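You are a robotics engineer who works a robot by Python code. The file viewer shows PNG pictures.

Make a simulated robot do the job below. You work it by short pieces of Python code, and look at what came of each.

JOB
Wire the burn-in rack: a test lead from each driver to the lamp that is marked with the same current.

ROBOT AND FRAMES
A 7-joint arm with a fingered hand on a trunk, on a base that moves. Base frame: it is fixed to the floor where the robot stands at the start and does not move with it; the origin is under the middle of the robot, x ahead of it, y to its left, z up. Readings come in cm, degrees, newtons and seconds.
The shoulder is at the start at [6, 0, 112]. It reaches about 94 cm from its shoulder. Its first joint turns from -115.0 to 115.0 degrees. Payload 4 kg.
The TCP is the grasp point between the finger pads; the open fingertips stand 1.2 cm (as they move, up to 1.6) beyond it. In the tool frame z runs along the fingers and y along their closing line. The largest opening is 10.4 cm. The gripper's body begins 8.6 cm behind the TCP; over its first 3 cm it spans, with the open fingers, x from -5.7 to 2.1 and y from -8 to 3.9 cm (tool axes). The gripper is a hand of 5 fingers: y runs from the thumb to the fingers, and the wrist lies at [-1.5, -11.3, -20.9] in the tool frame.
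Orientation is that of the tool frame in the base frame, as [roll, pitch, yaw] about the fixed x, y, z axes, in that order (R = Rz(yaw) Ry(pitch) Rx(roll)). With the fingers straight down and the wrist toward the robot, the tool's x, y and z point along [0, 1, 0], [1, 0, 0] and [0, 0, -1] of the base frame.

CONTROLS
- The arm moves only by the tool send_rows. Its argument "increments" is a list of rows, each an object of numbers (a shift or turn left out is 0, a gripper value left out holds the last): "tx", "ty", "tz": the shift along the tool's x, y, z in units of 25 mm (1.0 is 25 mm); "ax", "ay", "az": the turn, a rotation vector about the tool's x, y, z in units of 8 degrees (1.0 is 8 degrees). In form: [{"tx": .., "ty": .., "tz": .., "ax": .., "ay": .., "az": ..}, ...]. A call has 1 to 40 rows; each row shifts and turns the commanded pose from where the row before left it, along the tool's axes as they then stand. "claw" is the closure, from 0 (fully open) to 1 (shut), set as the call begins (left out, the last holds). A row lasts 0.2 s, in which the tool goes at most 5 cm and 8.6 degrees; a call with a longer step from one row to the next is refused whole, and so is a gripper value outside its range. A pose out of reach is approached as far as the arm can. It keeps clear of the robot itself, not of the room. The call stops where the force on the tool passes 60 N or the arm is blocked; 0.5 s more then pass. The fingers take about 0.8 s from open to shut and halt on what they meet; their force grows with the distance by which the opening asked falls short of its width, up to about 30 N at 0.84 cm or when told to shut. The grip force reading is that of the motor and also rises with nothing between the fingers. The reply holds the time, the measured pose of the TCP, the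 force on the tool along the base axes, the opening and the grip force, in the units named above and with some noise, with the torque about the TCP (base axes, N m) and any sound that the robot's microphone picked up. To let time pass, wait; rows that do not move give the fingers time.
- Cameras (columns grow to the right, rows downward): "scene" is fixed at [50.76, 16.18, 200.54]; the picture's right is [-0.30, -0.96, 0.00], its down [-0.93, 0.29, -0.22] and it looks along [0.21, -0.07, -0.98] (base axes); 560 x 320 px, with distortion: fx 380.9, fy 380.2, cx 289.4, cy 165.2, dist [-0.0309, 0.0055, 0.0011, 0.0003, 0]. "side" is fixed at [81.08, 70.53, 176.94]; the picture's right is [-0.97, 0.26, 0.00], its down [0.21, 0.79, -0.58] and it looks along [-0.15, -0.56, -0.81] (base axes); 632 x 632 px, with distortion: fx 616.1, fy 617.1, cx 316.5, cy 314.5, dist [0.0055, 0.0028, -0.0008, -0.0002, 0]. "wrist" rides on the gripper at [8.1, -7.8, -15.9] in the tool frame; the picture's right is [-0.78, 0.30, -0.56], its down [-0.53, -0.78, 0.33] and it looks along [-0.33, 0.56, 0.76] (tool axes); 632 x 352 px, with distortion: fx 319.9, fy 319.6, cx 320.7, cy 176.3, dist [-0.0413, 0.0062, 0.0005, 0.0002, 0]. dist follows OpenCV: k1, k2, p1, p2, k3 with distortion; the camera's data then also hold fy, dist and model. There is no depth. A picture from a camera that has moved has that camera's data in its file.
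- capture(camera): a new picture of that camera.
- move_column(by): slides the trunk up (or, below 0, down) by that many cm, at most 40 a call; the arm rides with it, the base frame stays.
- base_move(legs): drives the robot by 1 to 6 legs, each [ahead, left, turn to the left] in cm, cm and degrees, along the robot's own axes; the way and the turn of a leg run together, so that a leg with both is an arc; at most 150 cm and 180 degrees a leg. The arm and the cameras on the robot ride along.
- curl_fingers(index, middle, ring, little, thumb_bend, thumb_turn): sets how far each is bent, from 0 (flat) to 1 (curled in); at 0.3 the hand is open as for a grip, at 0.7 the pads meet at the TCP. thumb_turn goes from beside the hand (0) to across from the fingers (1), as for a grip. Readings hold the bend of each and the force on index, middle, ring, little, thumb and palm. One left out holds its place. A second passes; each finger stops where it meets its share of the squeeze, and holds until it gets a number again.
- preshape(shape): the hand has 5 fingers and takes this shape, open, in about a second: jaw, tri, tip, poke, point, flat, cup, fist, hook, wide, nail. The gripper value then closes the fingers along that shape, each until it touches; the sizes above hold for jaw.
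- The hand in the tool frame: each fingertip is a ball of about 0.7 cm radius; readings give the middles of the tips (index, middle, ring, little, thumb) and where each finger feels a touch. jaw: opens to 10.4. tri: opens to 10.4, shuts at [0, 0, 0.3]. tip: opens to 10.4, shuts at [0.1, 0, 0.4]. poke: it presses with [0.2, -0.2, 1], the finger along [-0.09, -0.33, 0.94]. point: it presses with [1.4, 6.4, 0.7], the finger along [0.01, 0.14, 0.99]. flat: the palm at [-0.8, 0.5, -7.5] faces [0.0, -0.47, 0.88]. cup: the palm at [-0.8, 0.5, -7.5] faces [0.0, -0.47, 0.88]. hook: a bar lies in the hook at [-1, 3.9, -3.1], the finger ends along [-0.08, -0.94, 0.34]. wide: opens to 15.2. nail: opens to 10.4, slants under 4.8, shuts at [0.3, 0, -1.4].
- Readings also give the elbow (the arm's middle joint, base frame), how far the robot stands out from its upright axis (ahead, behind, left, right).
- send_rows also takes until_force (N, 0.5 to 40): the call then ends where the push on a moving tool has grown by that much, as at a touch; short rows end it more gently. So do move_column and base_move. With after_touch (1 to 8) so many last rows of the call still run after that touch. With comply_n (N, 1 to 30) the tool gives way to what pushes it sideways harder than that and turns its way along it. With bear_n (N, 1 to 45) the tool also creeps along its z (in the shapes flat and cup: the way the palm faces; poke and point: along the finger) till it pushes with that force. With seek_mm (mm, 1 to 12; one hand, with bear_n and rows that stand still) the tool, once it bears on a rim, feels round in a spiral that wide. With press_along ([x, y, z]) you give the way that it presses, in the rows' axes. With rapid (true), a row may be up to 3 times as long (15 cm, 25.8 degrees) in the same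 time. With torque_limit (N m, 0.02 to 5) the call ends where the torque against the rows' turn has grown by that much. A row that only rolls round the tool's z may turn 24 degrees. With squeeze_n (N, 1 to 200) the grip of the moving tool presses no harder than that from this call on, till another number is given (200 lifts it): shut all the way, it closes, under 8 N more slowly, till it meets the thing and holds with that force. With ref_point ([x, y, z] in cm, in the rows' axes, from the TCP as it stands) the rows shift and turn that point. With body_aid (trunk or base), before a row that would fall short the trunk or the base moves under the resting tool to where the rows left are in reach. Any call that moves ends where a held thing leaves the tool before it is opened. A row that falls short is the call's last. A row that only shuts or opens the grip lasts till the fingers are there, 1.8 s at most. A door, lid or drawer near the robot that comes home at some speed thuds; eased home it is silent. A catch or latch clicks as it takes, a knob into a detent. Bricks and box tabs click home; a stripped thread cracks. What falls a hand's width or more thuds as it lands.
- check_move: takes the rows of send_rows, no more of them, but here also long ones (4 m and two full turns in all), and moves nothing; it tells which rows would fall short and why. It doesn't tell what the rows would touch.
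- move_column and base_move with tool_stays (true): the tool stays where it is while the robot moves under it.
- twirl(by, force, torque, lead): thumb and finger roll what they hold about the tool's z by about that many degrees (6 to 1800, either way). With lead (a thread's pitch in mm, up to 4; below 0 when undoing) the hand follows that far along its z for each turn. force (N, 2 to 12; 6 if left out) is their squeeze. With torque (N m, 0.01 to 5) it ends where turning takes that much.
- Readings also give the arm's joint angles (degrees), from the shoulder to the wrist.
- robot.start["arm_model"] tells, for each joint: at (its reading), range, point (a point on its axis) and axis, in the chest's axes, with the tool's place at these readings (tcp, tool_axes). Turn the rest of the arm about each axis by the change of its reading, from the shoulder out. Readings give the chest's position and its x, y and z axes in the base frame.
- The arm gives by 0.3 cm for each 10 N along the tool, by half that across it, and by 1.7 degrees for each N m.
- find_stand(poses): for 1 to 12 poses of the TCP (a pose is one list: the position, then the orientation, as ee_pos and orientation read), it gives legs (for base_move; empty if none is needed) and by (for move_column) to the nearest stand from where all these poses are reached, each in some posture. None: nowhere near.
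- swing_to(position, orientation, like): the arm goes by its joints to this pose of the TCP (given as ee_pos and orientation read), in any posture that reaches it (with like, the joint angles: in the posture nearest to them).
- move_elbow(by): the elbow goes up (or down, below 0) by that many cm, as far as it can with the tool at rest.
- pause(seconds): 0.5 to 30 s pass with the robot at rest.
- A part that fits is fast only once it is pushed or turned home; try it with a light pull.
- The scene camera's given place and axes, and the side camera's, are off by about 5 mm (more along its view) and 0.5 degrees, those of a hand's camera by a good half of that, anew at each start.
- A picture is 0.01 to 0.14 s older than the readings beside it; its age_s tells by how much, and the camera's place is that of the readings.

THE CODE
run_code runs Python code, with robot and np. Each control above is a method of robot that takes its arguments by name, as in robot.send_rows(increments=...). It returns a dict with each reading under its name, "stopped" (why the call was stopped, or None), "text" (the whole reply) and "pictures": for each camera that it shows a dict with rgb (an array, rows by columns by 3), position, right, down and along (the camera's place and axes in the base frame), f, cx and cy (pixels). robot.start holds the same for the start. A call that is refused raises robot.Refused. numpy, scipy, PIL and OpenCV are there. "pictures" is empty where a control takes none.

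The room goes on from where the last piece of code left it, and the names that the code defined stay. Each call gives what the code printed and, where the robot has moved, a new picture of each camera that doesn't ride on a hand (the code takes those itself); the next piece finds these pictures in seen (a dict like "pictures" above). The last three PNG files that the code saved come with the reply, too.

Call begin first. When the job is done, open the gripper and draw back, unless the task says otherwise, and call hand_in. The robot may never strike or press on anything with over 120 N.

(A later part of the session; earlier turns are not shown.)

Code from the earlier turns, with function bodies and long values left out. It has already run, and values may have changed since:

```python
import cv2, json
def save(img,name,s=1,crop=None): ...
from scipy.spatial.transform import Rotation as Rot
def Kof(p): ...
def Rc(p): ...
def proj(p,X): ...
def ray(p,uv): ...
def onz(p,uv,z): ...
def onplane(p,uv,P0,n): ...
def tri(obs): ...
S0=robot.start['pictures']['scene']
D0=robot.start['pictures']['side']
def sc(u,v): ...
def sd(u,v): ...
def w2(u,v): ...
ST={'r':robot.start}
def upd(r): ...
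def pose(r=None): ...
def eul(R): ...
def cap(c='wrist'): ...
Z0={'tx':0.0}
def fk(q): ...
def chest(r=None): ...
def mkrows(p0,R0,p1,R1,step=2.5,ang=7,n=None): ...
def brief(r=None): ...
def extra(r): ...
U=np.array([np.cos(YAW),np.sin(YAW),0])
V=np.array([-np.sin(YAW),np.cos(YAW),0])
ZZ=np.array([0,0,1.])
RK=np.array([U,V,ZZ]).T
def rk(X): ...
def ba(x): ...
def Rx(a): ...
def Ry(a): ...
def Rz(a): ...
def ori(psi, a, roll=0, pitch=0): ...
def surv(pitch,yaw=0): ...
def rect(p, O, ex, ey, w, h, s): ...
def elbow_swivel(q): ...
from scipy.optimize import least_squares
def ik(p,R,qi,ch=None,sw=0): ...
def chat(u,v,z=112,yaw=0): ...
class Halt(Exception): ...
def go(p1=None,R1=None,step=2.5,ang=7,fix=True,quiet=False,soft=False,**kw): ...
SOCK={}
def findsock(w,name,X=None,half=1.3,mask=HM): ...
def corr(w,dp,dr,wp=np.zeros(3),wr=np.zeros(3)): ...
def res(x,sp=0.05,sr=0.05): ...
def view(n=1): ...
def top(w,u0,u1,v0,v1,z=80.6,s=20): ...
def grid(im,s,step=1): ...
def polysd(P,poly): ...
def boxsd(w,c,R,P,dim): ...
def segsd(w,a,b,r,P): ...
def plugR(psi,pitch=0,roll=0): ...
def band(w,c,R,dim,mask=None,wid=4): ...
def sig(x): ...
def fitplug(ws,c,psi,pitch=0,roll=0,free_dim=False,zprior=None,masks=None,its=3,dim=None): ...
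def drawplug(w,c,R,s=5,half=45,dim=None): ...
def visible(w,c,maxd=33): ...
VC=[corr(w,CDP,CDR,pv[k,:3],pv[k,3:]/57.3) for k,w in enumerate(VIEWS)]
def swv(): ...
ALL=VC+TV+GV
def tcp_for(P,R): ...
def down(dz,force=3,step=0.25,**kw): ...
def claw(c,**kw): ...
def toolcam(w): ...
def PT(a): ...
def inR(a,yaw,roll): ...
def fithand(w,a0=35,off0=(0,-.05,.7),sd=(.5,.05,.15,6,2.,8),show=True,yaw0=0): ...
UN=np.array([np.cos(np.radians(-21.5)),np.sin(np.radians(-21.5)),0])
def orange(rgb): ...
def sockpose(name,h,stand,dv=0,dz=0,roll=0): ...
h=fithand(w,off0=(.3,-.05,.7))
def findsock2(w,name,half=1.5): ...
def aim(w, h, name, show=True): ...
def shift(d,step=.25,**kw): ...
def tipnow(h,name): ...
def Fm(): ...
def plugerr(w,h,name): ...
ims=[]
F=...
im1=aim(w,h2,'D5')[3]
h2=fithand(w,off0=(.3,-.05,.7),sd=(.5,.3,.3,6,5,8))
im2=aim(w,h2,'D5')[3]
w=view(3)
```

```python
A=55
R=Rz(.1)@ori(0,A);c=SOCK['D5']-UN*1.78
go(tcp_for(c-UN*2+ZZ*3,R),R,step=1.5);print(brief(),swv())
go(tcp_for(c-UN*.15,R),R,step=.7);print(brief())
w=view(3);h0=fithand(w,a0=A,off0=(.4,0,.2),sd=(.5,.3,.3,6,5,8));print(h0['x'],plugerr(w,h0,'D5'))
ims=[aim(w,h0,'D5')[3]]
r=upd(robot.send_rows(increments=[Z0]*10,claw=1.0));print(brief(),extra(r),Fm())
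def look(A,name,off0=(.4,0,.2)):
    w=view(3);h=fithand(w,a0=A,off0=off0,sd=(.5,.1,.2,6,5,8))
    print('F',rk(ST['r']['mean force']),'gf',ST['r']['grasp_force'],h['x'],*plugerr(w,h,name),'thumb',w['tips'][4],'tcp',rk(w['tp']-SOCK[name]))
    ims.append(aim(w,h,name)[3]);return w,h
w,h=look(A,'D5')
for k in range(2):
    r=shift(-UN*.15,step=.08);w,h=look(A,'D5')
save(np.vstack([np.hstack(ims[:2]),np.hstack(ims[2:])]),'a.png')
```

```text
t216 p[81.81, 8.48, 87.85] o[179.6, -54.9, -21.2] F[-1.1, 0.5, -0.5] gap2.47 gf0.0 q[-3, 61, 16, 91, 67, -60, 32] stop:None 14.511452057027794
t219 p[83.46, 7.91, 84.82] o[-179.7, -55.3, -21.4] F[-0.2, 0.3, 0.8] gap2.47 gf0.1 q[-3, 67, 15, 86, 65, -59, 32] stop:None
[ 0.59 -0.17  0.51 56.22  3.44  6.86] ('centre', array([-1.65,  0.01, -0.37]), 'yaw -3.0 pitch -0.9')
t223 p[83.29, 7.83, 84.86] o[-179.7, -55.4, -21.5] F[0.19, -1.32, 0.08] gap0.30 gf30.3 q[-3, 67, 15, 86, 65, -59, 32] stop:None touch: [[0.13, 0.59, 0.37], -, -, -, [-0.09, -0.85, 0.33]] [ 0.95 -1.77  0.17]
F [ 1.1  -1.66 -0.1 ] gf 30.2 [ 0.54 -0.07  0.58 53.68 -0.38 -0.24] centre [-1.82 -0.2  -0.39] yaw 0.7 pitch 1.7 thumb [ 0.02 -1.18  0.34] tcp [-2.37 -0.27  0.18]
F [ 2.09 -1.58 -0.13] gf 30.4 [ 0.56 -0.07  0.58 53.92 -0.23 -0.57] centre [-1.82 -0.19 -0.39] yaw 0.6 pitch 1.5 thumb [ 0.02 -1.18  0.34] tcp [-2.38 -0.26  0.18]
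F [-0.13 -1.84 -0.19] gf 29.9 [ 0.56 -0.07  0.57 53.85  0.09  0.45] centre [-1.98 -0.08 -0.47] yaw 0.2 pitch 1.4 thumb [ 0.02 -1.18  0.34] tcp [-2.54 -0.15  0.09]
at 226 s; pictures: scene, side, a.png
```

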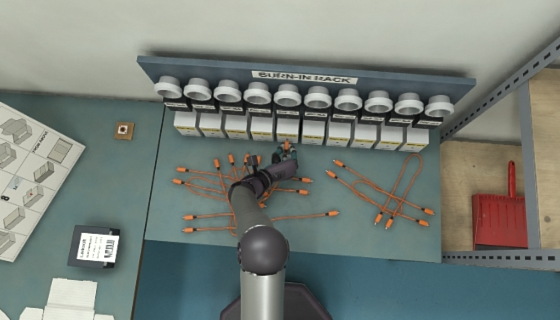

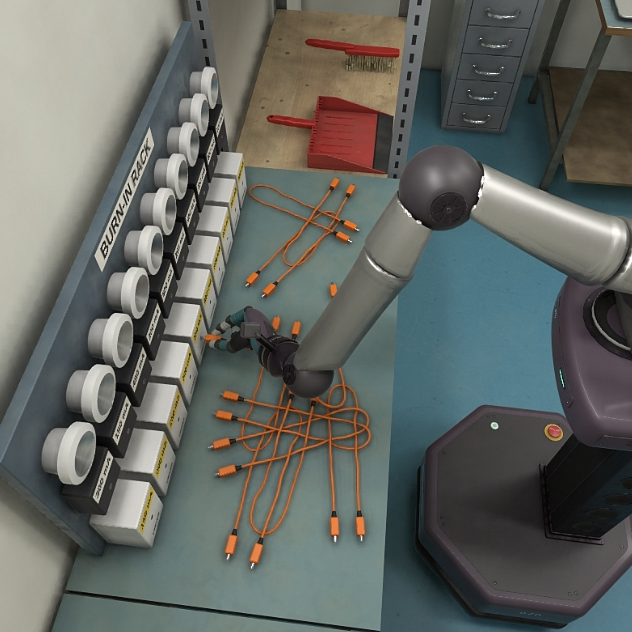

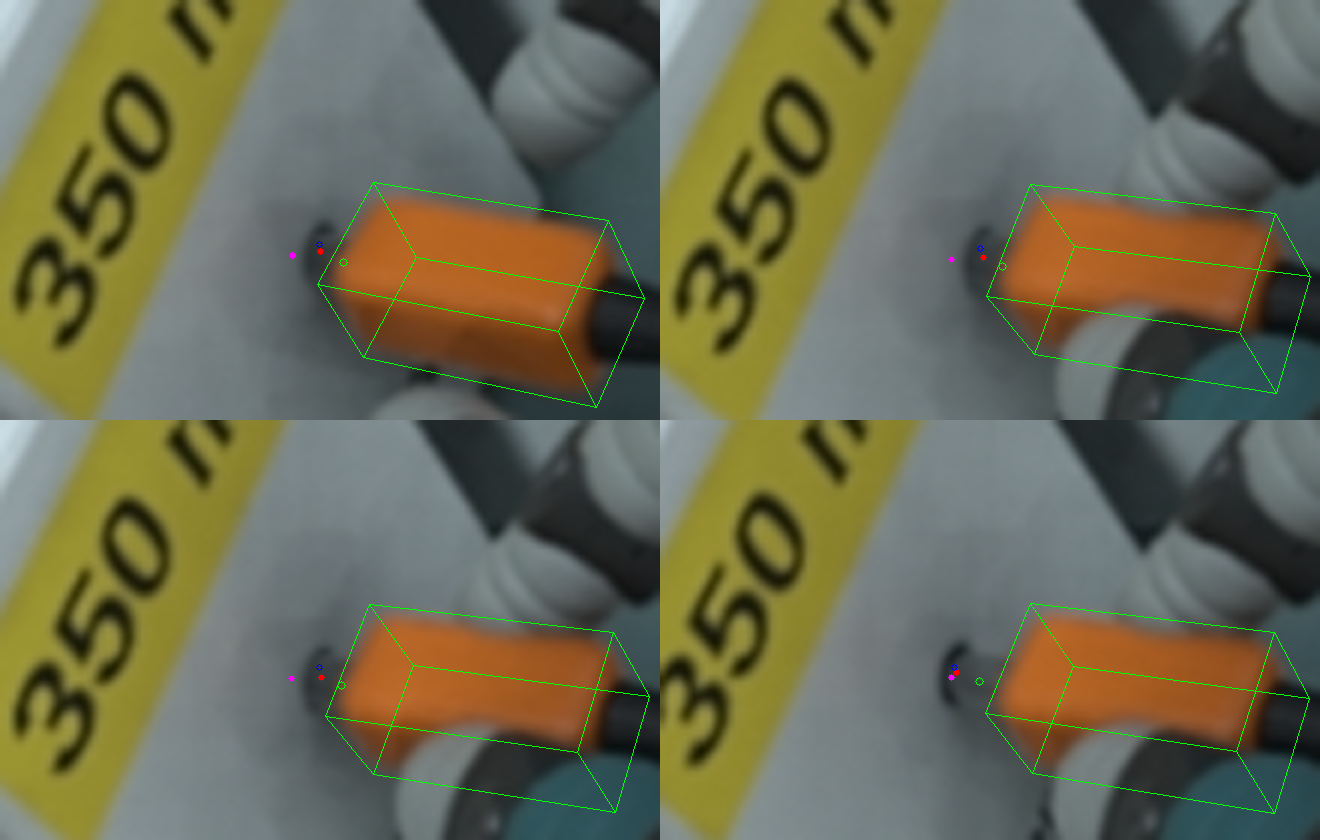

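```python
ims=[]
shift(-V*.05)
print(Fm())
for k in range(9):
    r=shift(UN*.15,step=.08);w,h=look(A,'D5');print('   ',extra(r))
    F=rk(ST['r']['mean force'])
    if F[0]<-21: break
while len(ims)<6: ims.append(ims[-1]*0)
ims=ims[-6:]
save(np.vstack([np.hstack(ims[:2]),np.hstack(ims[2:4]),np.hstack(ims[4:])]),'a.png')
```

```text
[ 0.21 -1.85  0.19]
F [-1.7  -1.89  0.01] gf 30.1 [ 0.55 -0.06  0.57 54.22  0.27  0.14] centre [-1.94 -0.08 -0.47] yaw 0.1 pitch 1.1 thumb [ 0.02 -1.18  0.34] tcp [-2.49 -0.15  0.1 ]
    touch: [[0.17, 0.55, 0.43], -, -, -, [0.05, -0.8, 0.3]]
F [-2.58 -2.24  0.06] gf 29.8 [ 0.54 -0.06  0.57 54.05  0.38  0.41] centre [-1.78 -0.15 -0.41] yaw -0.0 pitch 1.2 thumb [ 0.02 -1.18  0.34] tcp [-2.31 -0.22  0.15]
    touch: [[0.04, 0.63, 0.29], -, -, -, [0.02, -0.85, 0.33]]
F [-3.08 -1.78  0.24] gf 30.5 [ 0.52 -0.07  0.56 53.93 -0.03  0.06] centre [-1.77 -0.   -0.4 ] yaw 0.4 pitch 1.3 thumb [ 0.02 -1.18  0.34] tcp [-2.29 -0.08  0.16]
    touch: [[0.11, 0.53, 0.52], -, -, -, [0.0, -0.8, 0.33]]
F [-5.37 -0.97 -0.25] gf 30.1 [ 0.51 -0.06  0.54 54.02 -0.24  1.04] centre [-1.6 -0.1 -0.4] yaw 0.6 pitch 1.2 thumb [ 0.02 -1.18  0.34] tcp [-2.11 -0.16  0.14]
    touch: [[0.08, 0.57, 0.38], -, -, -, [0.08, -0.82, 0.26]]
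F [-6.44 -1.31  0.14] gf 30.1 [ 0.49 -0.06  0.52 53.96 -0.09  0.85] centre [-1.65 -0.08 -0.43] yaw 0.4 pitch 1.2 thumb [ 0.02 -1.18  0.34] tcp [-2.14 -0.15  0.09]
    touch: [[0.09, 0.68, 0.48], -, -, -, [0.02, -0.66, 0.34]]
F [-8.44 -1.17  0.38] gf 30.3 [ 0.46 -0.05  0.51 53.52 -0.36  1.08] centre [-1.46 -0.12 -0.48] yaw 0.7 pitch 1.7 thumb [ 0.   -1.14  0.23] tcp [-1.92 -0.18  0.03]
    touch: [[0.02, 0.55, 0.39], -, -, -, [-0.03, -0.7, 0.27]]
F [-10.74  -1.72  -0.19] gf 29.6 [ 0.46 -0.05  0.55 54.2   0.03  0.89] centre [-1.52 -0.15 -0.45] yaw 0.3 pitch 0.8 thumb [-0.05 -1.17  0.32] tcp [-1.98 -0.2   0.1 ]
    touch: [[0.13, 0.58, 0.4], -, -, -, [-0.04, -0.72, 0.28]]
F [-7.2  -1.44  0.17] gf 29.6 [ 0.49 -0.05  0.54 54.14  0.16  1.28] centre [-1.27 -0.08 -0.47] yaw 0.1 pitch 1.0 thumb [-0.05 -1.17  0.32] tcp [-1.76 -0.13  0.07]
    touch: [[0.17, 0.66, 0.34], -, -, -, [-0.01, -0.72, 0.26]]
F [-7.73 -1.19  0.31] gf 29.9 [ 0.48 -0.07  0.53 53.56  0.06  0.73] centre [-1.08 -0.11 -0.36] yaw 0.3 pitch 1.5 thumb [-0.05 -1.17  0.32] tcp [-1.56 -0.19  0.17]
    touch: [[0.07, 0.54, 0.38], -, -, -, [0.02, -0.67, 0.23]] | heard: snap
at 238 s; pictures: scene, side, a.png
```

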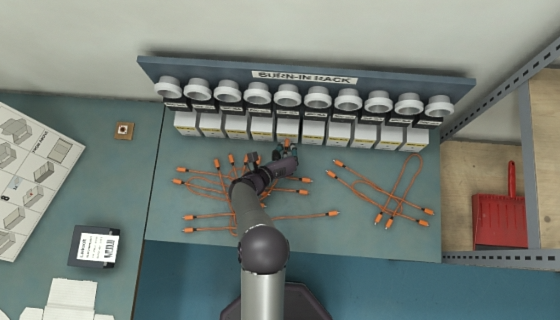

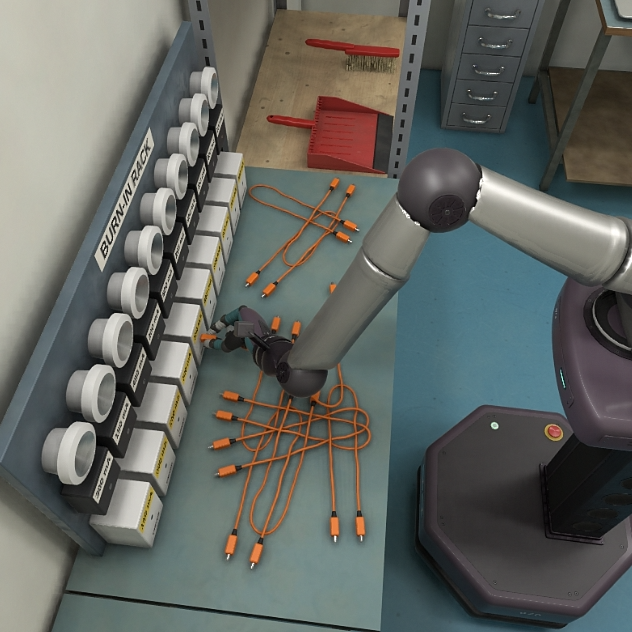

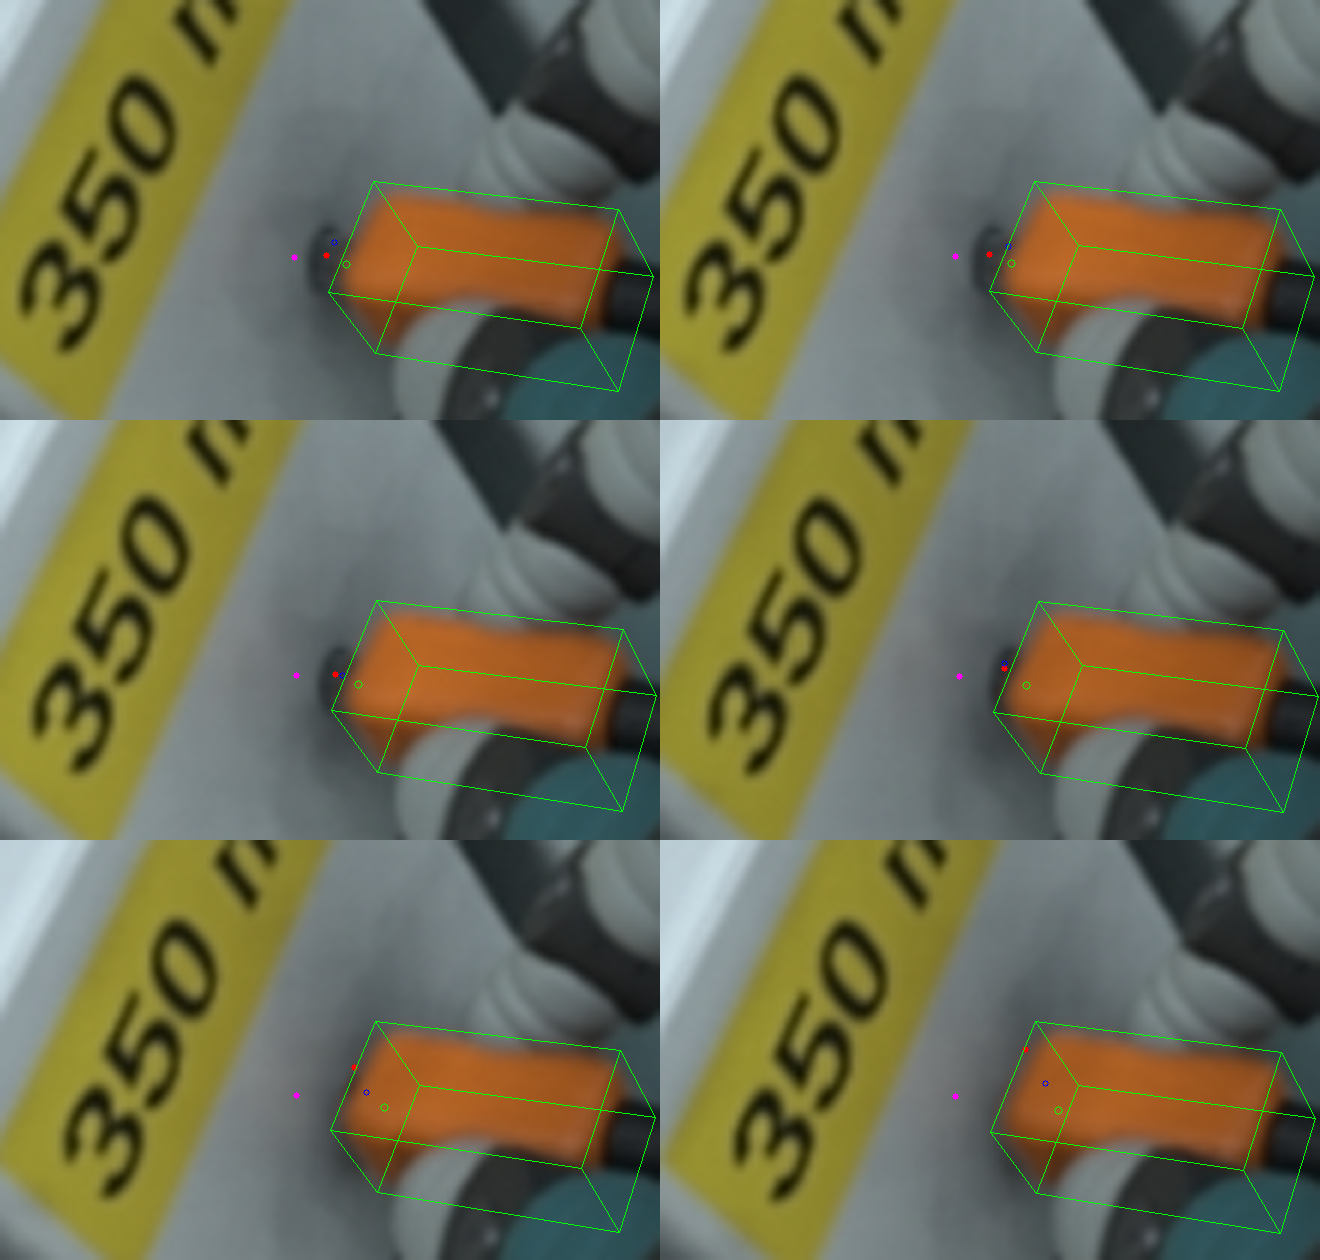

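```python
ims=[]
r=shift(UN*.15,step=.08);w,h=look(A,'D5');print('   ',extra(r))
for k in range(6):
    r=shift(-UN*.15,step=.08);F=Fm();print(F,rk(pose()[0]-SOCK['D5']),extra(r))
    if F[0]>2.5: break
w,h=look(A,'D5')
shift(UN*.12);print(Fm())
claw(.74)
w,h=look(A,'D5');WSEAT55=w
go(pose()[0]+ZZ*2.5-UN*2,step=1,fix=False)
save(np.hstack(ims),'a.png')
```

```text
F [-10.73  -0.95   1.46] gf 30.5 [ 0.45 -0.07  0.53 53.9  -0.45  1.27] centre [-0.89 -0.16 -0.4 ] yaw 0.8 pitch 1.1 thumb [-0.05 -1.17  0.32] tcp [-1.34 -0.24  0.13]
    touch: [[0.16, 0.64, 0.4], -, -, -, [0.01, -0.7, 0.3]]
[-8.02 -2.04  0.48] [-1.36 -0.23  0.13] touch: [[0.09, 0.56, 0.41], -, -, -, [-0.01, -0.73, 0.27]]
[-3.6  -2.53  0.34] [-1.41 -0.22  0.13] touch: [[0.0, 0.62, 0.39], -, -, -, [-0.01, -0.77, 0.34]]
[-0.65 -2.17 -0.18] [-1.62 -0.09  0.12] touch: [[0.16, 0.64, 0.41], -, -, -, [-0.01, -0.7, 0.3]]
[ 2.09 -2.35  0.19] [-1.64 -0.09  0.15] touch: [[0.13, 0.59, 0.43], -, -, -, [-0.04, -0.69, 0.29]]
[ 4.03 -2.    0.14] [-1.67 -0.09  0.13] touch: [[0.13, 0.53, 0.33], -, -, -, [0.03, -0.66, 0.27]]
F [ 3.9  -2.5  -0.24] gf 30.0 [ 0.58 -0.06  0.55 54.27  0.49  2.1 ] centre [-1.09 -0.01 -0.41] yaw -0.2 pitch 1.1 thumb [ 0.14 -1.23  0.19] tcp [-1.67 -0.08  0.13]
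[ 2.77 -2.21  0.01]
F [-0.23  0.06 -0.03] gf 0.1 [ 0.65 -0.04  0.5  55.64  1.6   2.14] centre [-1.24 -0.02 -0.45] yaw -1.3 pitch -0.3 thumb [ 0.01 -2.11  0.27] tcp [-1.89 -0.07  0.05]
at 250 s; pictures: scene, side, a.png
```

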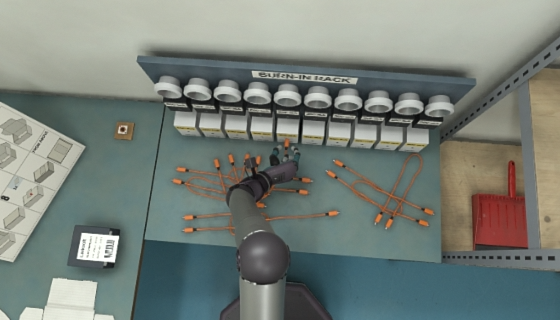

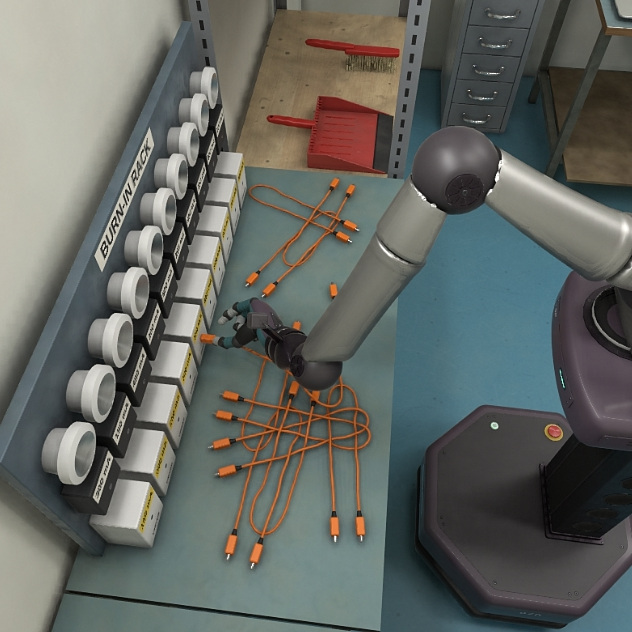

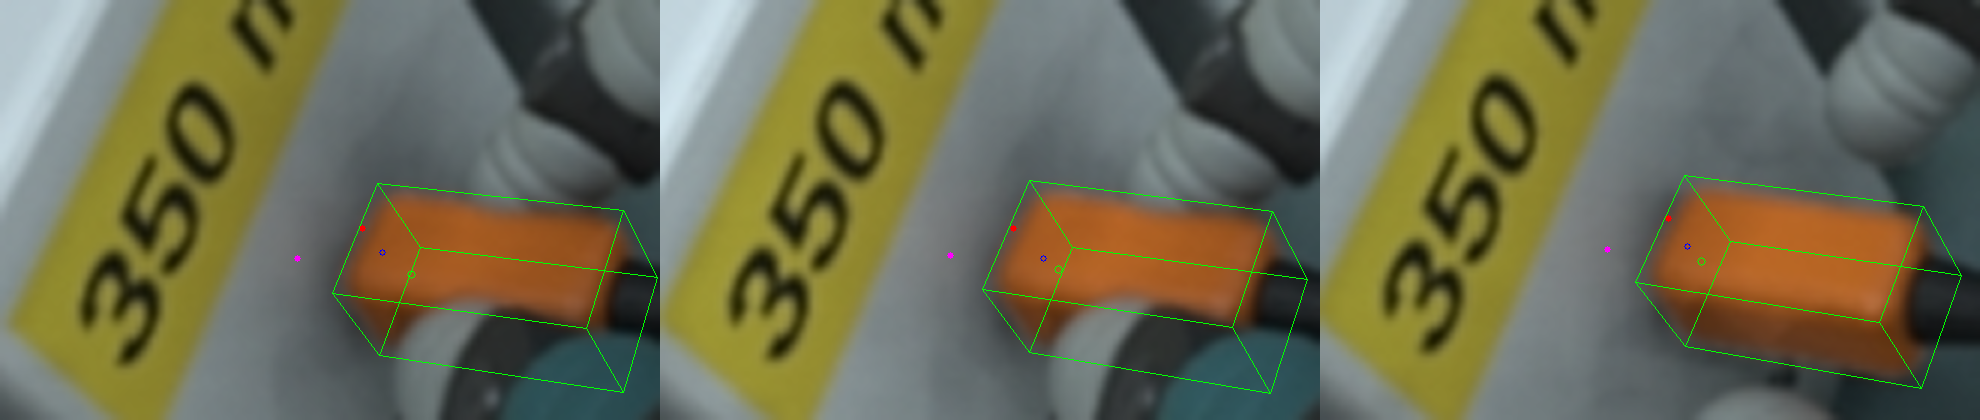

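```python
def heard(r): return [l for l in r['text'].split('\n') if l.startswith('heard')]
def tiles(ims,n=2):
    ims=list(ims)
    while len(ims)%n: ims.append(ims[-1]*0)
    return np.vstack([np.hstack(ims[i:i+n]) for i in range(0,len(ims),n)])
def crop(w,s=5): return cv2.resize(w['rgb'][190:270,225:345],None,fx=s,fy=s,interpolation=cv2.INTER_CUBIC)
def pushhome(name,fmax=15,nmax=12,step=.15,verbose=True):
    snap=False;tr=[]
    for k in range(nmax):
        r=shift(UN*step,step=.08);hs=heard(r);F=Fm();hs+=heard(ST['r'])
        tr.append((round(float(F[0]),1),round(float(F[1]),1),round(float(F[2]),1),round(float(rk(pose()[0]-SOCK[name])[0]),2))+tuple(hs))
        if any('snap' in x for x in hs): snap=True
        if F[0]<-(11 if snap else fmax): break
    if verbose: print(' push',tr)
    return snap,F
def unload(target=-2.5):
    for k in range(6):
        F=Fm()
        if F[0]>target-1: break
        shift(-UN*min(.3,(target-F[0])*.04),step=.12)
    return F
def regrip(name,depth=1.7,A=55,roll=0,approach=True):
    R=Rz(.1)@ori(0,A,roll);c=SOCK[name]-UN*depth
    if approach: go(tcp_for(c-UN*1.5+ZZ*2.5,R),R,step=1.5,quiet=True)
    go(tcp_for(c-UN*.1-V*.1,R),R,step=.7,quiet=True)
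    w=view(1)
    r=upd(robot.send_rows(increments=[Z0]*8,claw=1.0));F=Fm()
    print(' regrip gap',r['finger_gap'],'gf',r['grasp_force'],F,extra(r))
    return w
ims=[]
w=regrip('D5',1.45);ims.append(crop(w))
print(pushhome('D5',fmax=13));ims.append(crop(view(2)))
print(unload());claw(.74);ims.append(crop(view(2)))
go(pose()[0]+ZZ*2.5-UN*2,step=1,fix=False)
save(tiles(ims,3),'a.png')
```

```text
regrip gap 0.54 gf 30.5 [ 0.16 -0.14 -0.08] touch: [[0.18, 0.57, 0.43], -, -, -, [0.02, -0.75, 0.36]]
 push [(-2.0, 0.4, -0.3, -1.83), (-4.7, 0.2, -0.1, -1.76), (-6.7, 0.4, 0.1, -1.73), (-9.8, 0.0, -0.1, -1.7), (-12.8, 0.3, 0.5, -1.7), (-14.3, 0.5, -0.1, -1.69)]
(False, array([-14.34,   0.46,  -0.09]))
[-3.3   0.75  0.05]
at 273 s; pictures: scene, side, a.png
```

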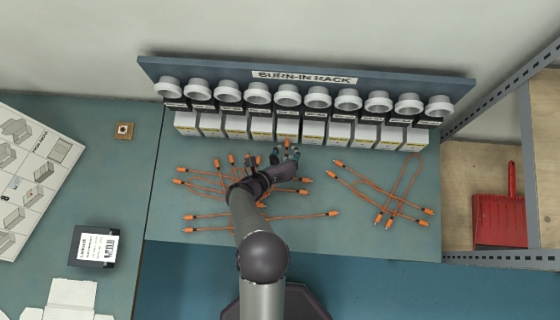

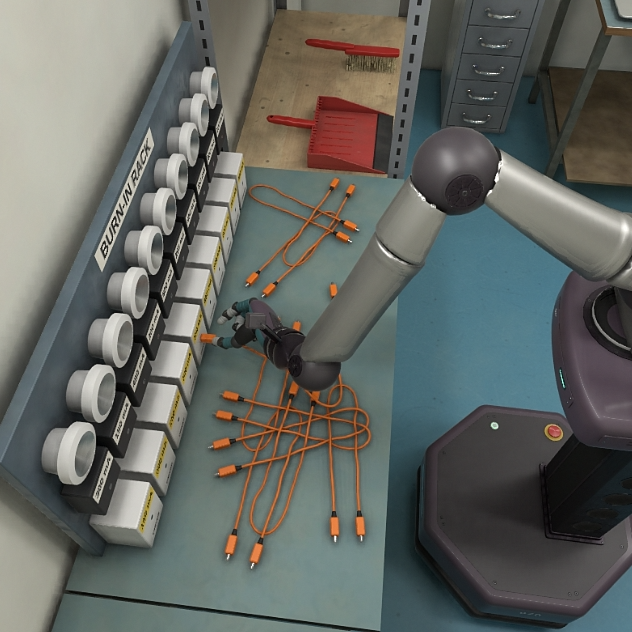

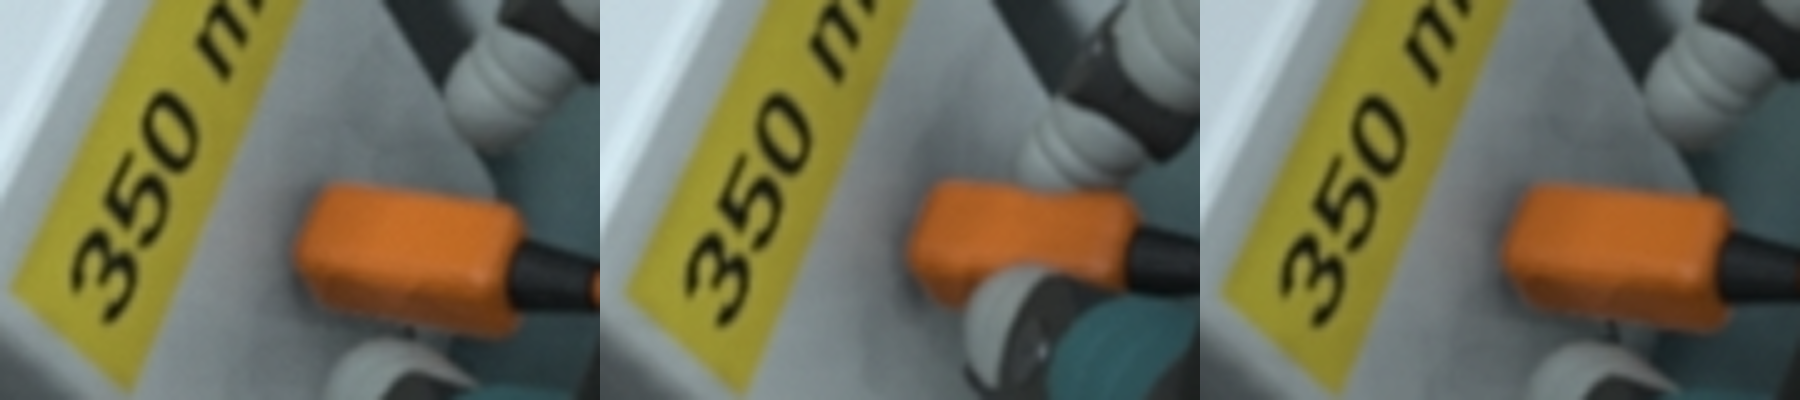

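```python
ZP=80.67
known={}
for k,(uv,ps) in {'A1':([49.9,66.8],97),'A2':([46,66.2],96),'B1':([65.3,71.4],85),'B2':([61.2,72.2],83),'C1':([68.3,60.1],15),'D2':([70.3,46.8],-8),'E1':([64.7,31.2],-92),'G1':([57.7,25.9],-60),'G2':([54.5,23],-66)}.items():
    c=ba(uv+[ZP]);ws=[w for w in ALL if visible(w,c,34)]
    if not ws: continue
    x,e,n=fitplug(ws,c,ps,zprior=(ZP,.02));known[k]=x;print(k,x[:6],round(e,2),len(ws))
def blobs(p,k):
    f=p['rgb'].astype(np.float32);m=((f[...,0]-f[...,2]>55)&(f[...,0]-f[...,1]>35)&(f[...,1]>45)&(f[...,1]-f[...,2]>15)).astype(np.uint8)
    m=cv2.resize(m,None,fx=1,fy=1)
    o=cv2.morphologyEx(m,cv2.MORPH_OPEN,cv2.getStructuringElement(cv2.MORPH_ELLIPSE,(k,k)))
    n,lab,st,cen=cv2.connectedComponentsWithStats(o)
    return [(cen[i],st[i,4],np.argwhere(lab==i)[:,::-1]) for i in range(1,n)]
FIX={}
for nm,p,k,sk in (('side',D0,5,[('D1',sd(381,968)),('D2',sd(416,840)),('D3',sd(447,722)),('D10',sd(608,133)),('L1',sd(277,890)),('L2',sd(321,745))]),('scene',S0,3,[('D1',sc(235,369)),('D2',sc(331,373)),('D3',sc(428,380)),('D10',sc(1130,431)),('D7',sc(830,410))])):
    B=blobs(p,k);C=np.array([b[0] for b in B]);X=[];UV=[]
    for x in known.values():
        uv=proj(p,ba(x[:3]))[0];j=np.argmin(np.linalg.norm(C-uv,axis=1));X.append(ba(x[:3]));UV.append(C[j])
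    for n_,uv in sk: X.append(SOCK[n_]);UV.append(uv)
    X=np.array(X);UV=np.array(UV)
    s_=least_squares(lambda y:np.r_[(proj(corr(p,y[:3],y[3:]/57.3),X)-UV).ravel(),y[:3]/.7*.5,y[3:]/.5*.5],np.zeros(6),loss='soft_l1')
    FIX[nm]=(s_.x[:3],s_.x[3:]/57.3);print(nm,s_.x,np.abs(s_.fun[:-6]).mean())
def fcam(nm,n=2):
    ps=[cap(nm) for i in range(n)];p=dict(ps[0]);p['rgb']=np.mean([x['rgb'] for x in ps],0).round().astype(np.uint8)
    return corr(p,*FIX[nm])
def findplugs(p,k=5):
    out=[]
    for cen,area,pts in blobs(p,k):
        c=onz(p,cen,ZP);q=rk(c)
        if not(38<q[0]<82 and -16<q[1]<84): continue
        dist=np.linalg.norm(c-p['position']);a=area*(dist/p['f'])**2
        if a<2.2 or a>7: continue
        W=np.array([rk(onz(p,u,ZP))[:2] for u in pts]);ev,evec=np.linalg.eigh(np.cov(W.T));d=evec[:,1]
        g=p['rgb'].astype(float).max(2)
        def val(t):
            u=proj(p,c+ba([d[0],d[1],0])*t)[0];return cv2.getRectSubPix(g.astype(np.float32),(1,1),(float(u[0]),float(u[1])))[0,0]
        f,b=min(val(1.9),val(2.1)),min(val(-1.9),val(-2.1))
        if f<b: d=-d
        if min(f,b)>75: continue
        out.append((q[0],q[1],np.degrees(np.arctan2(d[1],d[0]))))
    return sorted(out,key=lambda t:-t[1])
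def overview(s=14):
    p=fcam('side');im=rect(p,ba([84,82,ZP]),-V,-U,98,44,s)
    pl=findplugs(p)
    T=lambda u,v:(int((82-v)*s),int((84-u)*s))
    for v in range(-10,81,10): cv2.putText(im,str(v),T(40.5,v),0,.45,(255,255,0),1);cv2.line(im,T(42,v),T(41.3,v),(255,255,0),1)
    for u in range(45,81,5): cv2.putText(im,str(u),T(u,81.9),0,.45,(255,255,0),1)
    for i,(u,v,ps) in enumerate(pl):
        cv2.putText(im,str(i),T(u+1,v-1),0,.55,(255,255,255),2)
        cv2.line(im,T(u,v),T(u+3*np.cos(np.radians(ps)),v+3*np.sin(np.radians(ps))),(0,255,255),1)
    print(' '.join('%d:(%.1f,%.1f,%.0f)'%(i,*t) for i,t in enumerate(pl)))
    save(im,'ov.png');return pl
def elbowup():
    if abs(swv())>12: upd(robot.move_elbow(by=20))
def park():
    p=rk(pose()[0])
    go(ba([min(p[0],62),p[1],max(p[2],100)]),fix=False,quiet=True)
    b=rk(ST['r']['robot x, y, heading'][:2]+[0])
    elbowup()
    go(ba([44,min(b[1]+12,60),112]),ori(0,35),fix=False,quiet=True)
park();print(brief(),swv())
PLS=overview()
```

```text
A1 [49.95 67.29 81.   98.85  0.1  -0.25] 0.18 2
A2 [46.15 66.78 80.67 99.59  2.33 -6.58] 0.1 1
B1 [65.92 72.05 79.34 86.88  1.02  9.21] 0.52 3
B2 [61.31 72.66 80.67 80.49 -0.46 -7.49] 0.13 1
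C1 [ 67.93  60.53  80.96  20.85 -10.13  -3.99] 0.19 4
D2 [69.98 47.19 80.89 -9.71 -6.61 -3.26] 0.17 4
E1 [ 64.84  31.29  80.65 -98.99   5.68   0.89] 0.26 5
G1 [ 57.72  25.91  80.49 -60.27  -1.18   1.82] 0.18 5
G2 [ 54.53  23.02  80.51 -66.4   -0.19   2.13] 0.2 3
side [ 0.42  0.46  0.43 -0.13 -0.19  0.15] 0.7696091322903584
scene [-0.37 -0.16 -0.39  0.32 -0.26  0.06] 0.3122422738037055
t278 p[58.98, 30.05, 111.98] o[179.7, -35.1, -21.2] F[0.9, 0.0, 0.0] gap2.95 gf0.2 q[-10, 4, 39, 119, 128, -78, -9] stop:None 2.5638911283836756
0:(61.2,72.6,81) 1:(65.2,71.8,87) 2:(50.1,67.3,97) 3:(46.1,66.8,99) 4:(68.2,60.6,22) 5:(70.0,56.0,21) 6:(70.7,50.9,-7) 7:(70.2,47.1,-10) 8:(55.7,45.3,-96) 9:(59.4,44.1,-110) 10:(76.8,35.8,-7) 11:(60.9,31.8,-93) 12:(64.9,31.2,-93) 13:(67.4,23.3,66) 14:(54.9,22.1,-79) 15:(71.2,21.0,71) 16:(54.5,7.8,142) 17:(53.1,4.5,143) 18:(53.9,-6.4,-104) 19:(57.6,-8.1,-98)
at 278 s; pictures: scene, side, ov.png
```

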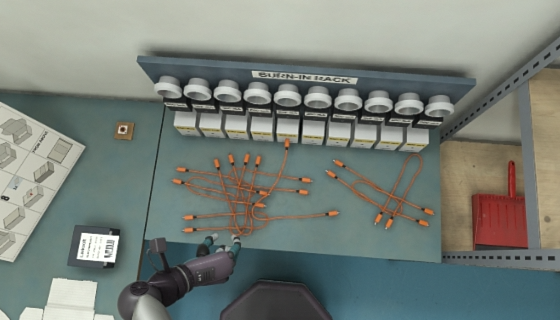

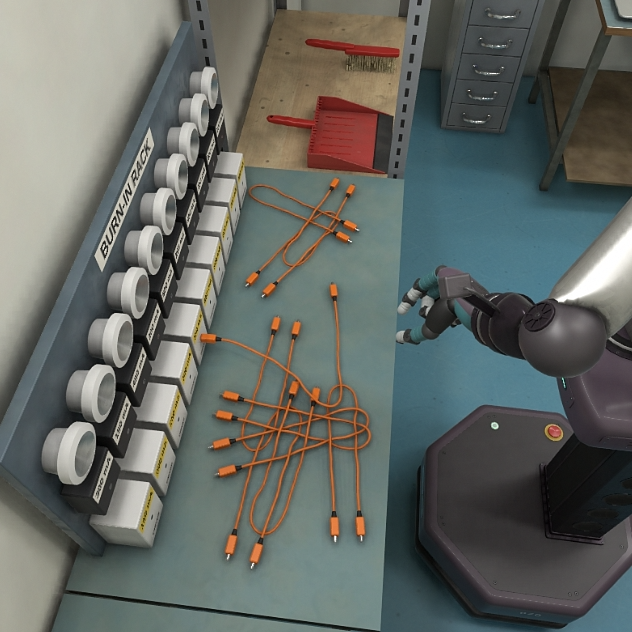

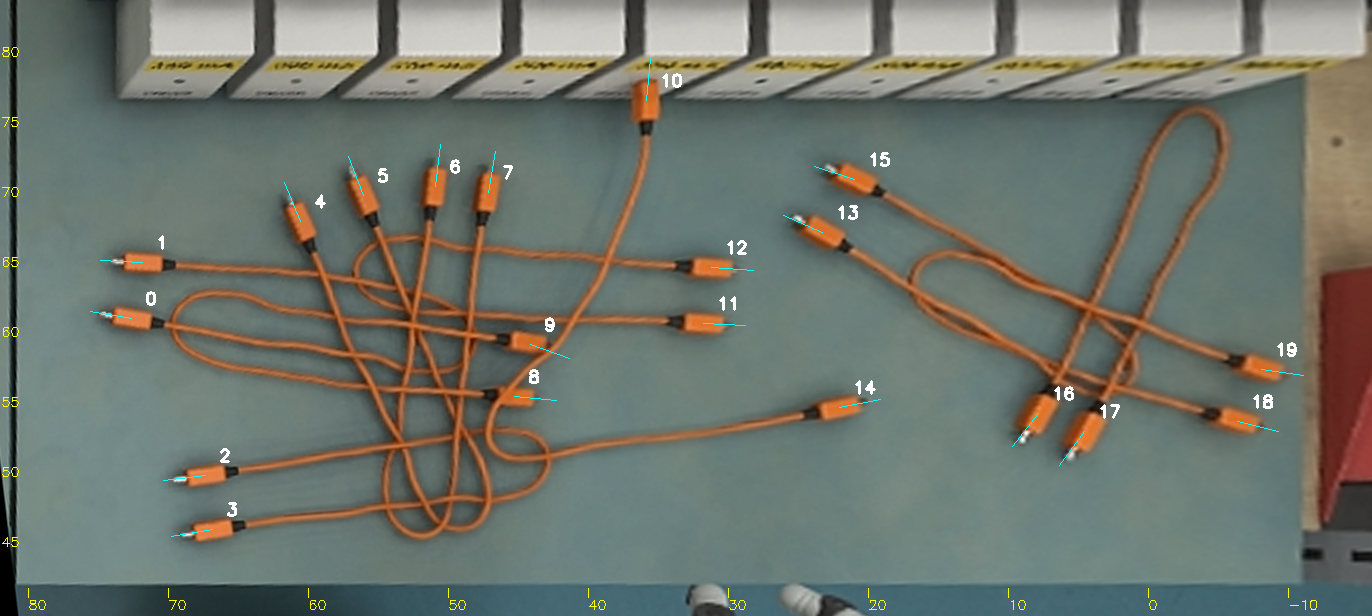

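```python
ims=[]
for u in (77,78,79,80):
    a=rect(VC[0],ba([u,75,113]),-V,-ZZ,10,10,25).astype(float);b=rect(VC[22],ba([u,67,113]),-V,-ZZ,10,10,25).astype(float)
    c_=rect(corr(D0,*FIX['side']),ba([u,75,113]),-V,-ZZ,10,10,25)
    col=np.vstack([a,b,c_]).astype(np.uint8).copy()
    for k in range(3): cv2.circle(col,(int((75-70.2)*25),int((113-107.7)*25)+250*k),int(3.5*25),(255,0,0),1)
    ims.append(col)
save(np.hstack(ims),'a.png')
Sd=corr(D0,*FIX['side']);Sc=corr(S0,*FIX['scene'])
print('post',[rk(onplane(Sd,uv,ba([43,0,0]),U)) for uv in [(392,170),(406,170),(408,10),(424,10)]],[rk(onplane(Sc,uv,ba([43,0,0]),U)) for uv in [(441,257),(559,259)]])
print('table edge',[rk(onz(Sc,uv,80.05)) for uv in [(441,140),(441,260),(145,239),(163,104),(134,318)]])
```

```text
post [array([ 43.  , -71.01,  30.39]), array([43.  ,  2.95, 95.48]), array([  43.  , -106.84,   67.49]), array([ 43.  , -12.62, 118.33])] [array([ 43.  ,   2.08, 117.4 ]), array([ 43.  ,   2.36, 154.92])]
table edge [array([ 81.77, -12.7 ,  80.05]), array([ 42.86, -12.22,  80.05]), array([42.17, 80.21, 80.05]), array([87.49, 81.45, 80.05]), array([18.66, 79.86, 80.05])]
at 278 s; pictures: a.png
```

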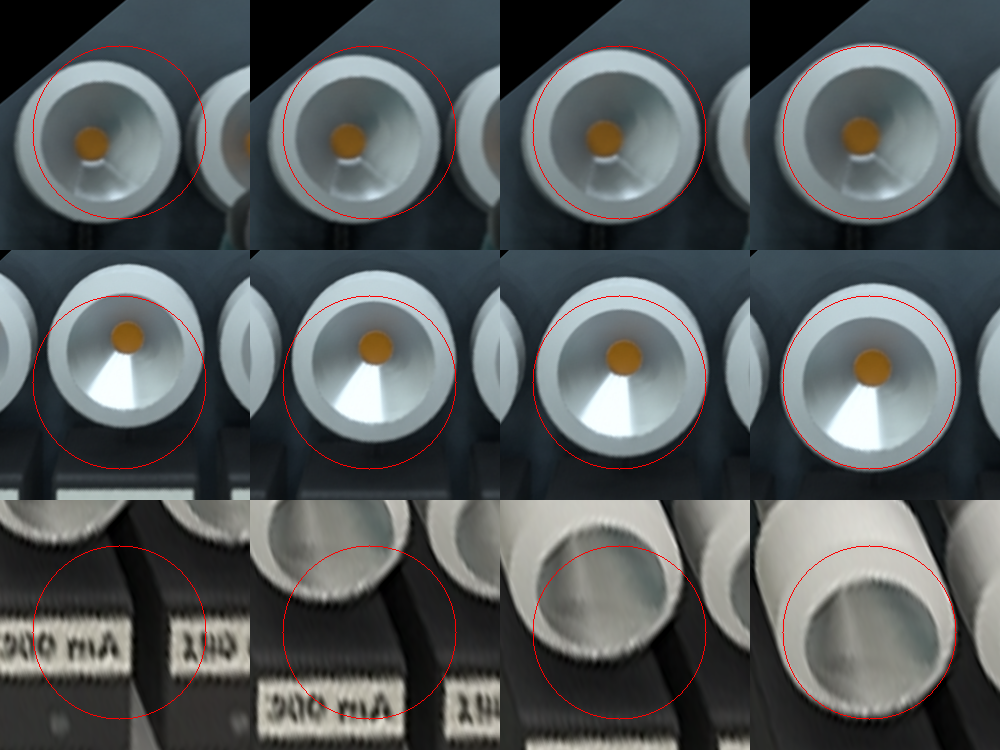

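```python
BOX={'drivers':([76.8,-5.2,70],[90,73.6,89.8]),'lamps':([79.8,-5.4,94.6],[90,73.8,111.4]),'board':([83.8,-7,70],[90,75.5,115.8]),'wall':([86.5,-200,0],[200,200,300]),
 'table':([42,-12.5,76],[90,81,80.05]),'table2':([0,80,76],[90,200,85]),'shelf':([39.5,-120,0],[90,-13,200])}
HS=[((8.7,-8.8,-17.2),2.6),((4,-9.5,-18.5),1.5),((-1.5,-11.3,-20.9),5.2),((-1.5,-7.1,-15.3),4.2),((-1.5,-4,-11.5),4),((0,0,-9),2.6),((-3.3,0,-9),2.6),((0,2,-7),2.2),((-3.7,2,-7.5),2),((0,-5,-7.5),2.5),((0,-4,-4),1.3),((0.5,3,-3.5),1.1)]
def boxd(x,r):
    best=(99,None)
    for k,(lo,hi) in BOX.items():
        d=np.linalg.norm(np.maximum(np.maximum(np.array(lo)-x,x-np.array(hi)),0))-r
        if d<best[0]: best=(d,k)
    return best
def clear(p,R,q=None,ch=None):
    out=[(*boxd(rk(p+R@np.array(c)),r),i) for i,(c,r) in enumerate(HS)]
    if q is not None:
        cp,cR=ch or chest();pts=fk(q)[2]@cR.T+cp
        for t in np.linspace(0,1,6): out.append((*boxd(rk(pts[3]*(1-t)+pts[5]*t),7-2*t),'arm%.1f'%t))
    return min(out,key=lambda t:t[0])
_go=go if '_go' not in globals() else _go
def go(p1=None,R1=None,margin=.4,**kw):
    p0,R0=pose();p1=p0 if p1 is None else np.array(p1,float);R1=R0 if R1 is None else R1
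    rv=Rot.from_matrix(R0.T@R1).as_rotvec();n=int(max(np.linalg.norm(p1-p0)/2,np.degrees(np.linalg.norm(rv))/6))+1
    q=np.array(ST['r']['joint angles']);sw=swv();c0=clear(p0,R0)[0]
    for i in range(1,n+1):
        p=p0+(p1-p0)*i/n;R=R0@Rot.from_rotvec(rv*i/n).as_matrix()
        if n>2 and (i%3==0 or i==n):
            q,e=ik(p,R,q,sw=sw);c=clear(p,R,q if e<.5 else None)
        else: c=clear(p,R)
        if c[0]<min(margin,c0-.1): raise Halt('clearance %s at step %d/%d %s'%(c,i,n,rk(p)))
    return _go(p1,R1,**kw)
def dirs(psi): 
    P=ori(psi,0);return P[:,0],P[:,1]
def cur_psi_a():
    R=RK.T@pose()[1];y=R[:,1];psi=np.degrees(np.arctan2(y[0],-y[1]));return psi
def turn_to(p,psi,A,psi0=None,**kw):
    # turn by way of headings between -110 and 200, never round the other side
    ps0=cur_psi_a() if psi0 is None else psi0
    if ps0<-135: ps0+=360
    p0=pose()[0];n=max(1,int(np.ceil(abs(psi-ps0)/50)))
    for i in range(1,n+1):
        go(p0+(np.array(p)-p0)*i/n,ori(ps0+(psi-ps0)*i/n,A),fix=False,quiet=True,**kw)
        if abs(swv())>25: upd(robot.move_elbow(by=20))
OPEN=.77
def locate(c,psi,z=ZP,zs=.03,pitch=0):
    w=view(2);x,e,n=fitplug([w],c,psi,pitch=pitch,zprior=(z,zs),its=4)
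    return w,x,e,n
def hover(u,v,psi,A=45,z=ZP,zs=.03):
    global HOV
    c=ba([u,v,z]);claw(OPEN)
    p=pose()[0]
    if p[2]<90: go(ba([min(rk(p)[0],70),rk(p)[1],91]),fix=False,quiet=True)
    d,y=dirs(psi);R=ori(psi,A)
    pl=tcp_for(c-d*1.0+y*1.2+ZZ*4,R)
    turn_to(pl+ZZ*6,psi,A);elbowup()
    go(pl,R,quiet=True,fix=False)
    w,x,e,n=locate(c,psi,z,zs);im1=drawplug(w,ba(x[:3]),plugR(*x[3:6]),s=4,half=70)
    print(' look1',x[:6],round(e,2),n)
    if np.hypot(x[0]-u,x[1]-v)>1.5 or abs(x[3]-psi)>25 or e>.3:
        save(w,'w.png',2);save(im1,'a.png');raise Halt('plug fit doubtful')
    c=ba(x[:3]);psi=x[3];R=ori(psi,A);d,y=dirs(psi)
    go(tcp_for(c+ZZ*2.2+y*.4,R),R,quiet=True,step=1.2)
    w,x2,e,n=locate(c,psi,z,zs,x[4]);im2=drawplug(w,ba(x2[:3]),plugR(*x2[3:6]),s=4,half=70)
    print(' look2',x2[:6],round(e,2),n,brief(),round(swv()))
    if e<.25 and np.hypot(*(x2[:2]-x[:2]))<.5: x[:6]=(x[:6]+x2[:6])/2
    HOV=dict(c=ba(x[:3]),psi=x[3],A=A,pitch=x[4]);save(np.hstack([im1,im2]),'a.png');return HOV
def grab(back=0.0,lift=3.5,dy=0):
    global H_,GR
    c,psi,A=HOV['c'],HOV['psi'],HOV['A'];R=ori(psi,A);d,y=dirs(psi)
    go(tcp_for(c+ZZ*1.5-d*back+y*dy,R),R,quiet=True,step=.8)
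    r=down(pose()[0][2]-80.9,force=2.5,step=.15)
    print(' down z',r['ee_pos'][2],r['finger forces'],extra(r)[:110])
    r=upd(robot.pause(seconds=.5));zg=r['ee_pos'][2]
    w0=view(1)
    r=claw(1.0,squeeze_n=12);r=upd(robot.send_rows(increments=[Z0]*3,claw=1.0,squeeze_n=200))
    print(' shut',r['finger_gap'],r['grasp_force'],r['finger forces'],extra(r))
    r=go(pose()[0]+ZZ*lift,step=.8,fix=False,quiet=True)
    GR=dict(A=A,w=zg-c[2]);w=view(3)
    H_=inhand(w);print(' held',H_['x'],round(H_['rms'],2),'w0',round(GR['w'],2),'gf',ST['r']['grasp_force'],'F',rk(ST['r']['mean force']),extra(ST['r']))
    save(np.hstack([cv2.resize(w0['rgb'][187:278,260:351],(546,546),interpolation=cv2.INTER_CUBIC),H_['im']]),'b.png')
    return H_
def inhand(w,sd=(.5,.05,.05,6,2.,6)):
    return fithand(w,a0=GR['A'],off0=(.35,-.07,GR['w']),sd=sd)
hover(54.9,22.1,-79,45)
grab()
```

```text
code17:17: RuntimeWarning: invalid value encountered in scalar power
  return polysd(P,uv[h])-dim[3]*w['f']/depth*(np.linalg.norm(c-w['position'])/depth)**.5
 look1 [  55.95   21.72   80.67 -141.04   -0.01   -0.03] 0.05 [73]
Traceback (most recent call last):
  File "code34", line 81, in <module>
    hover(54.9,22.1,-79,45)
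    ~~~~~^^^^^^^^^^^^^^^^^^
  File "code34", line 57, in hover
    save(w,'w.png',2);save(im1,'a.png');raise Halt('plug fit doubtful')
                                        ^^^^^^^^^^^^^^^^^^^^^^^^^^^^^^^
Halt: plug fit doubtful
at 285 s; pictures: scene, side, w.png, a.png
```

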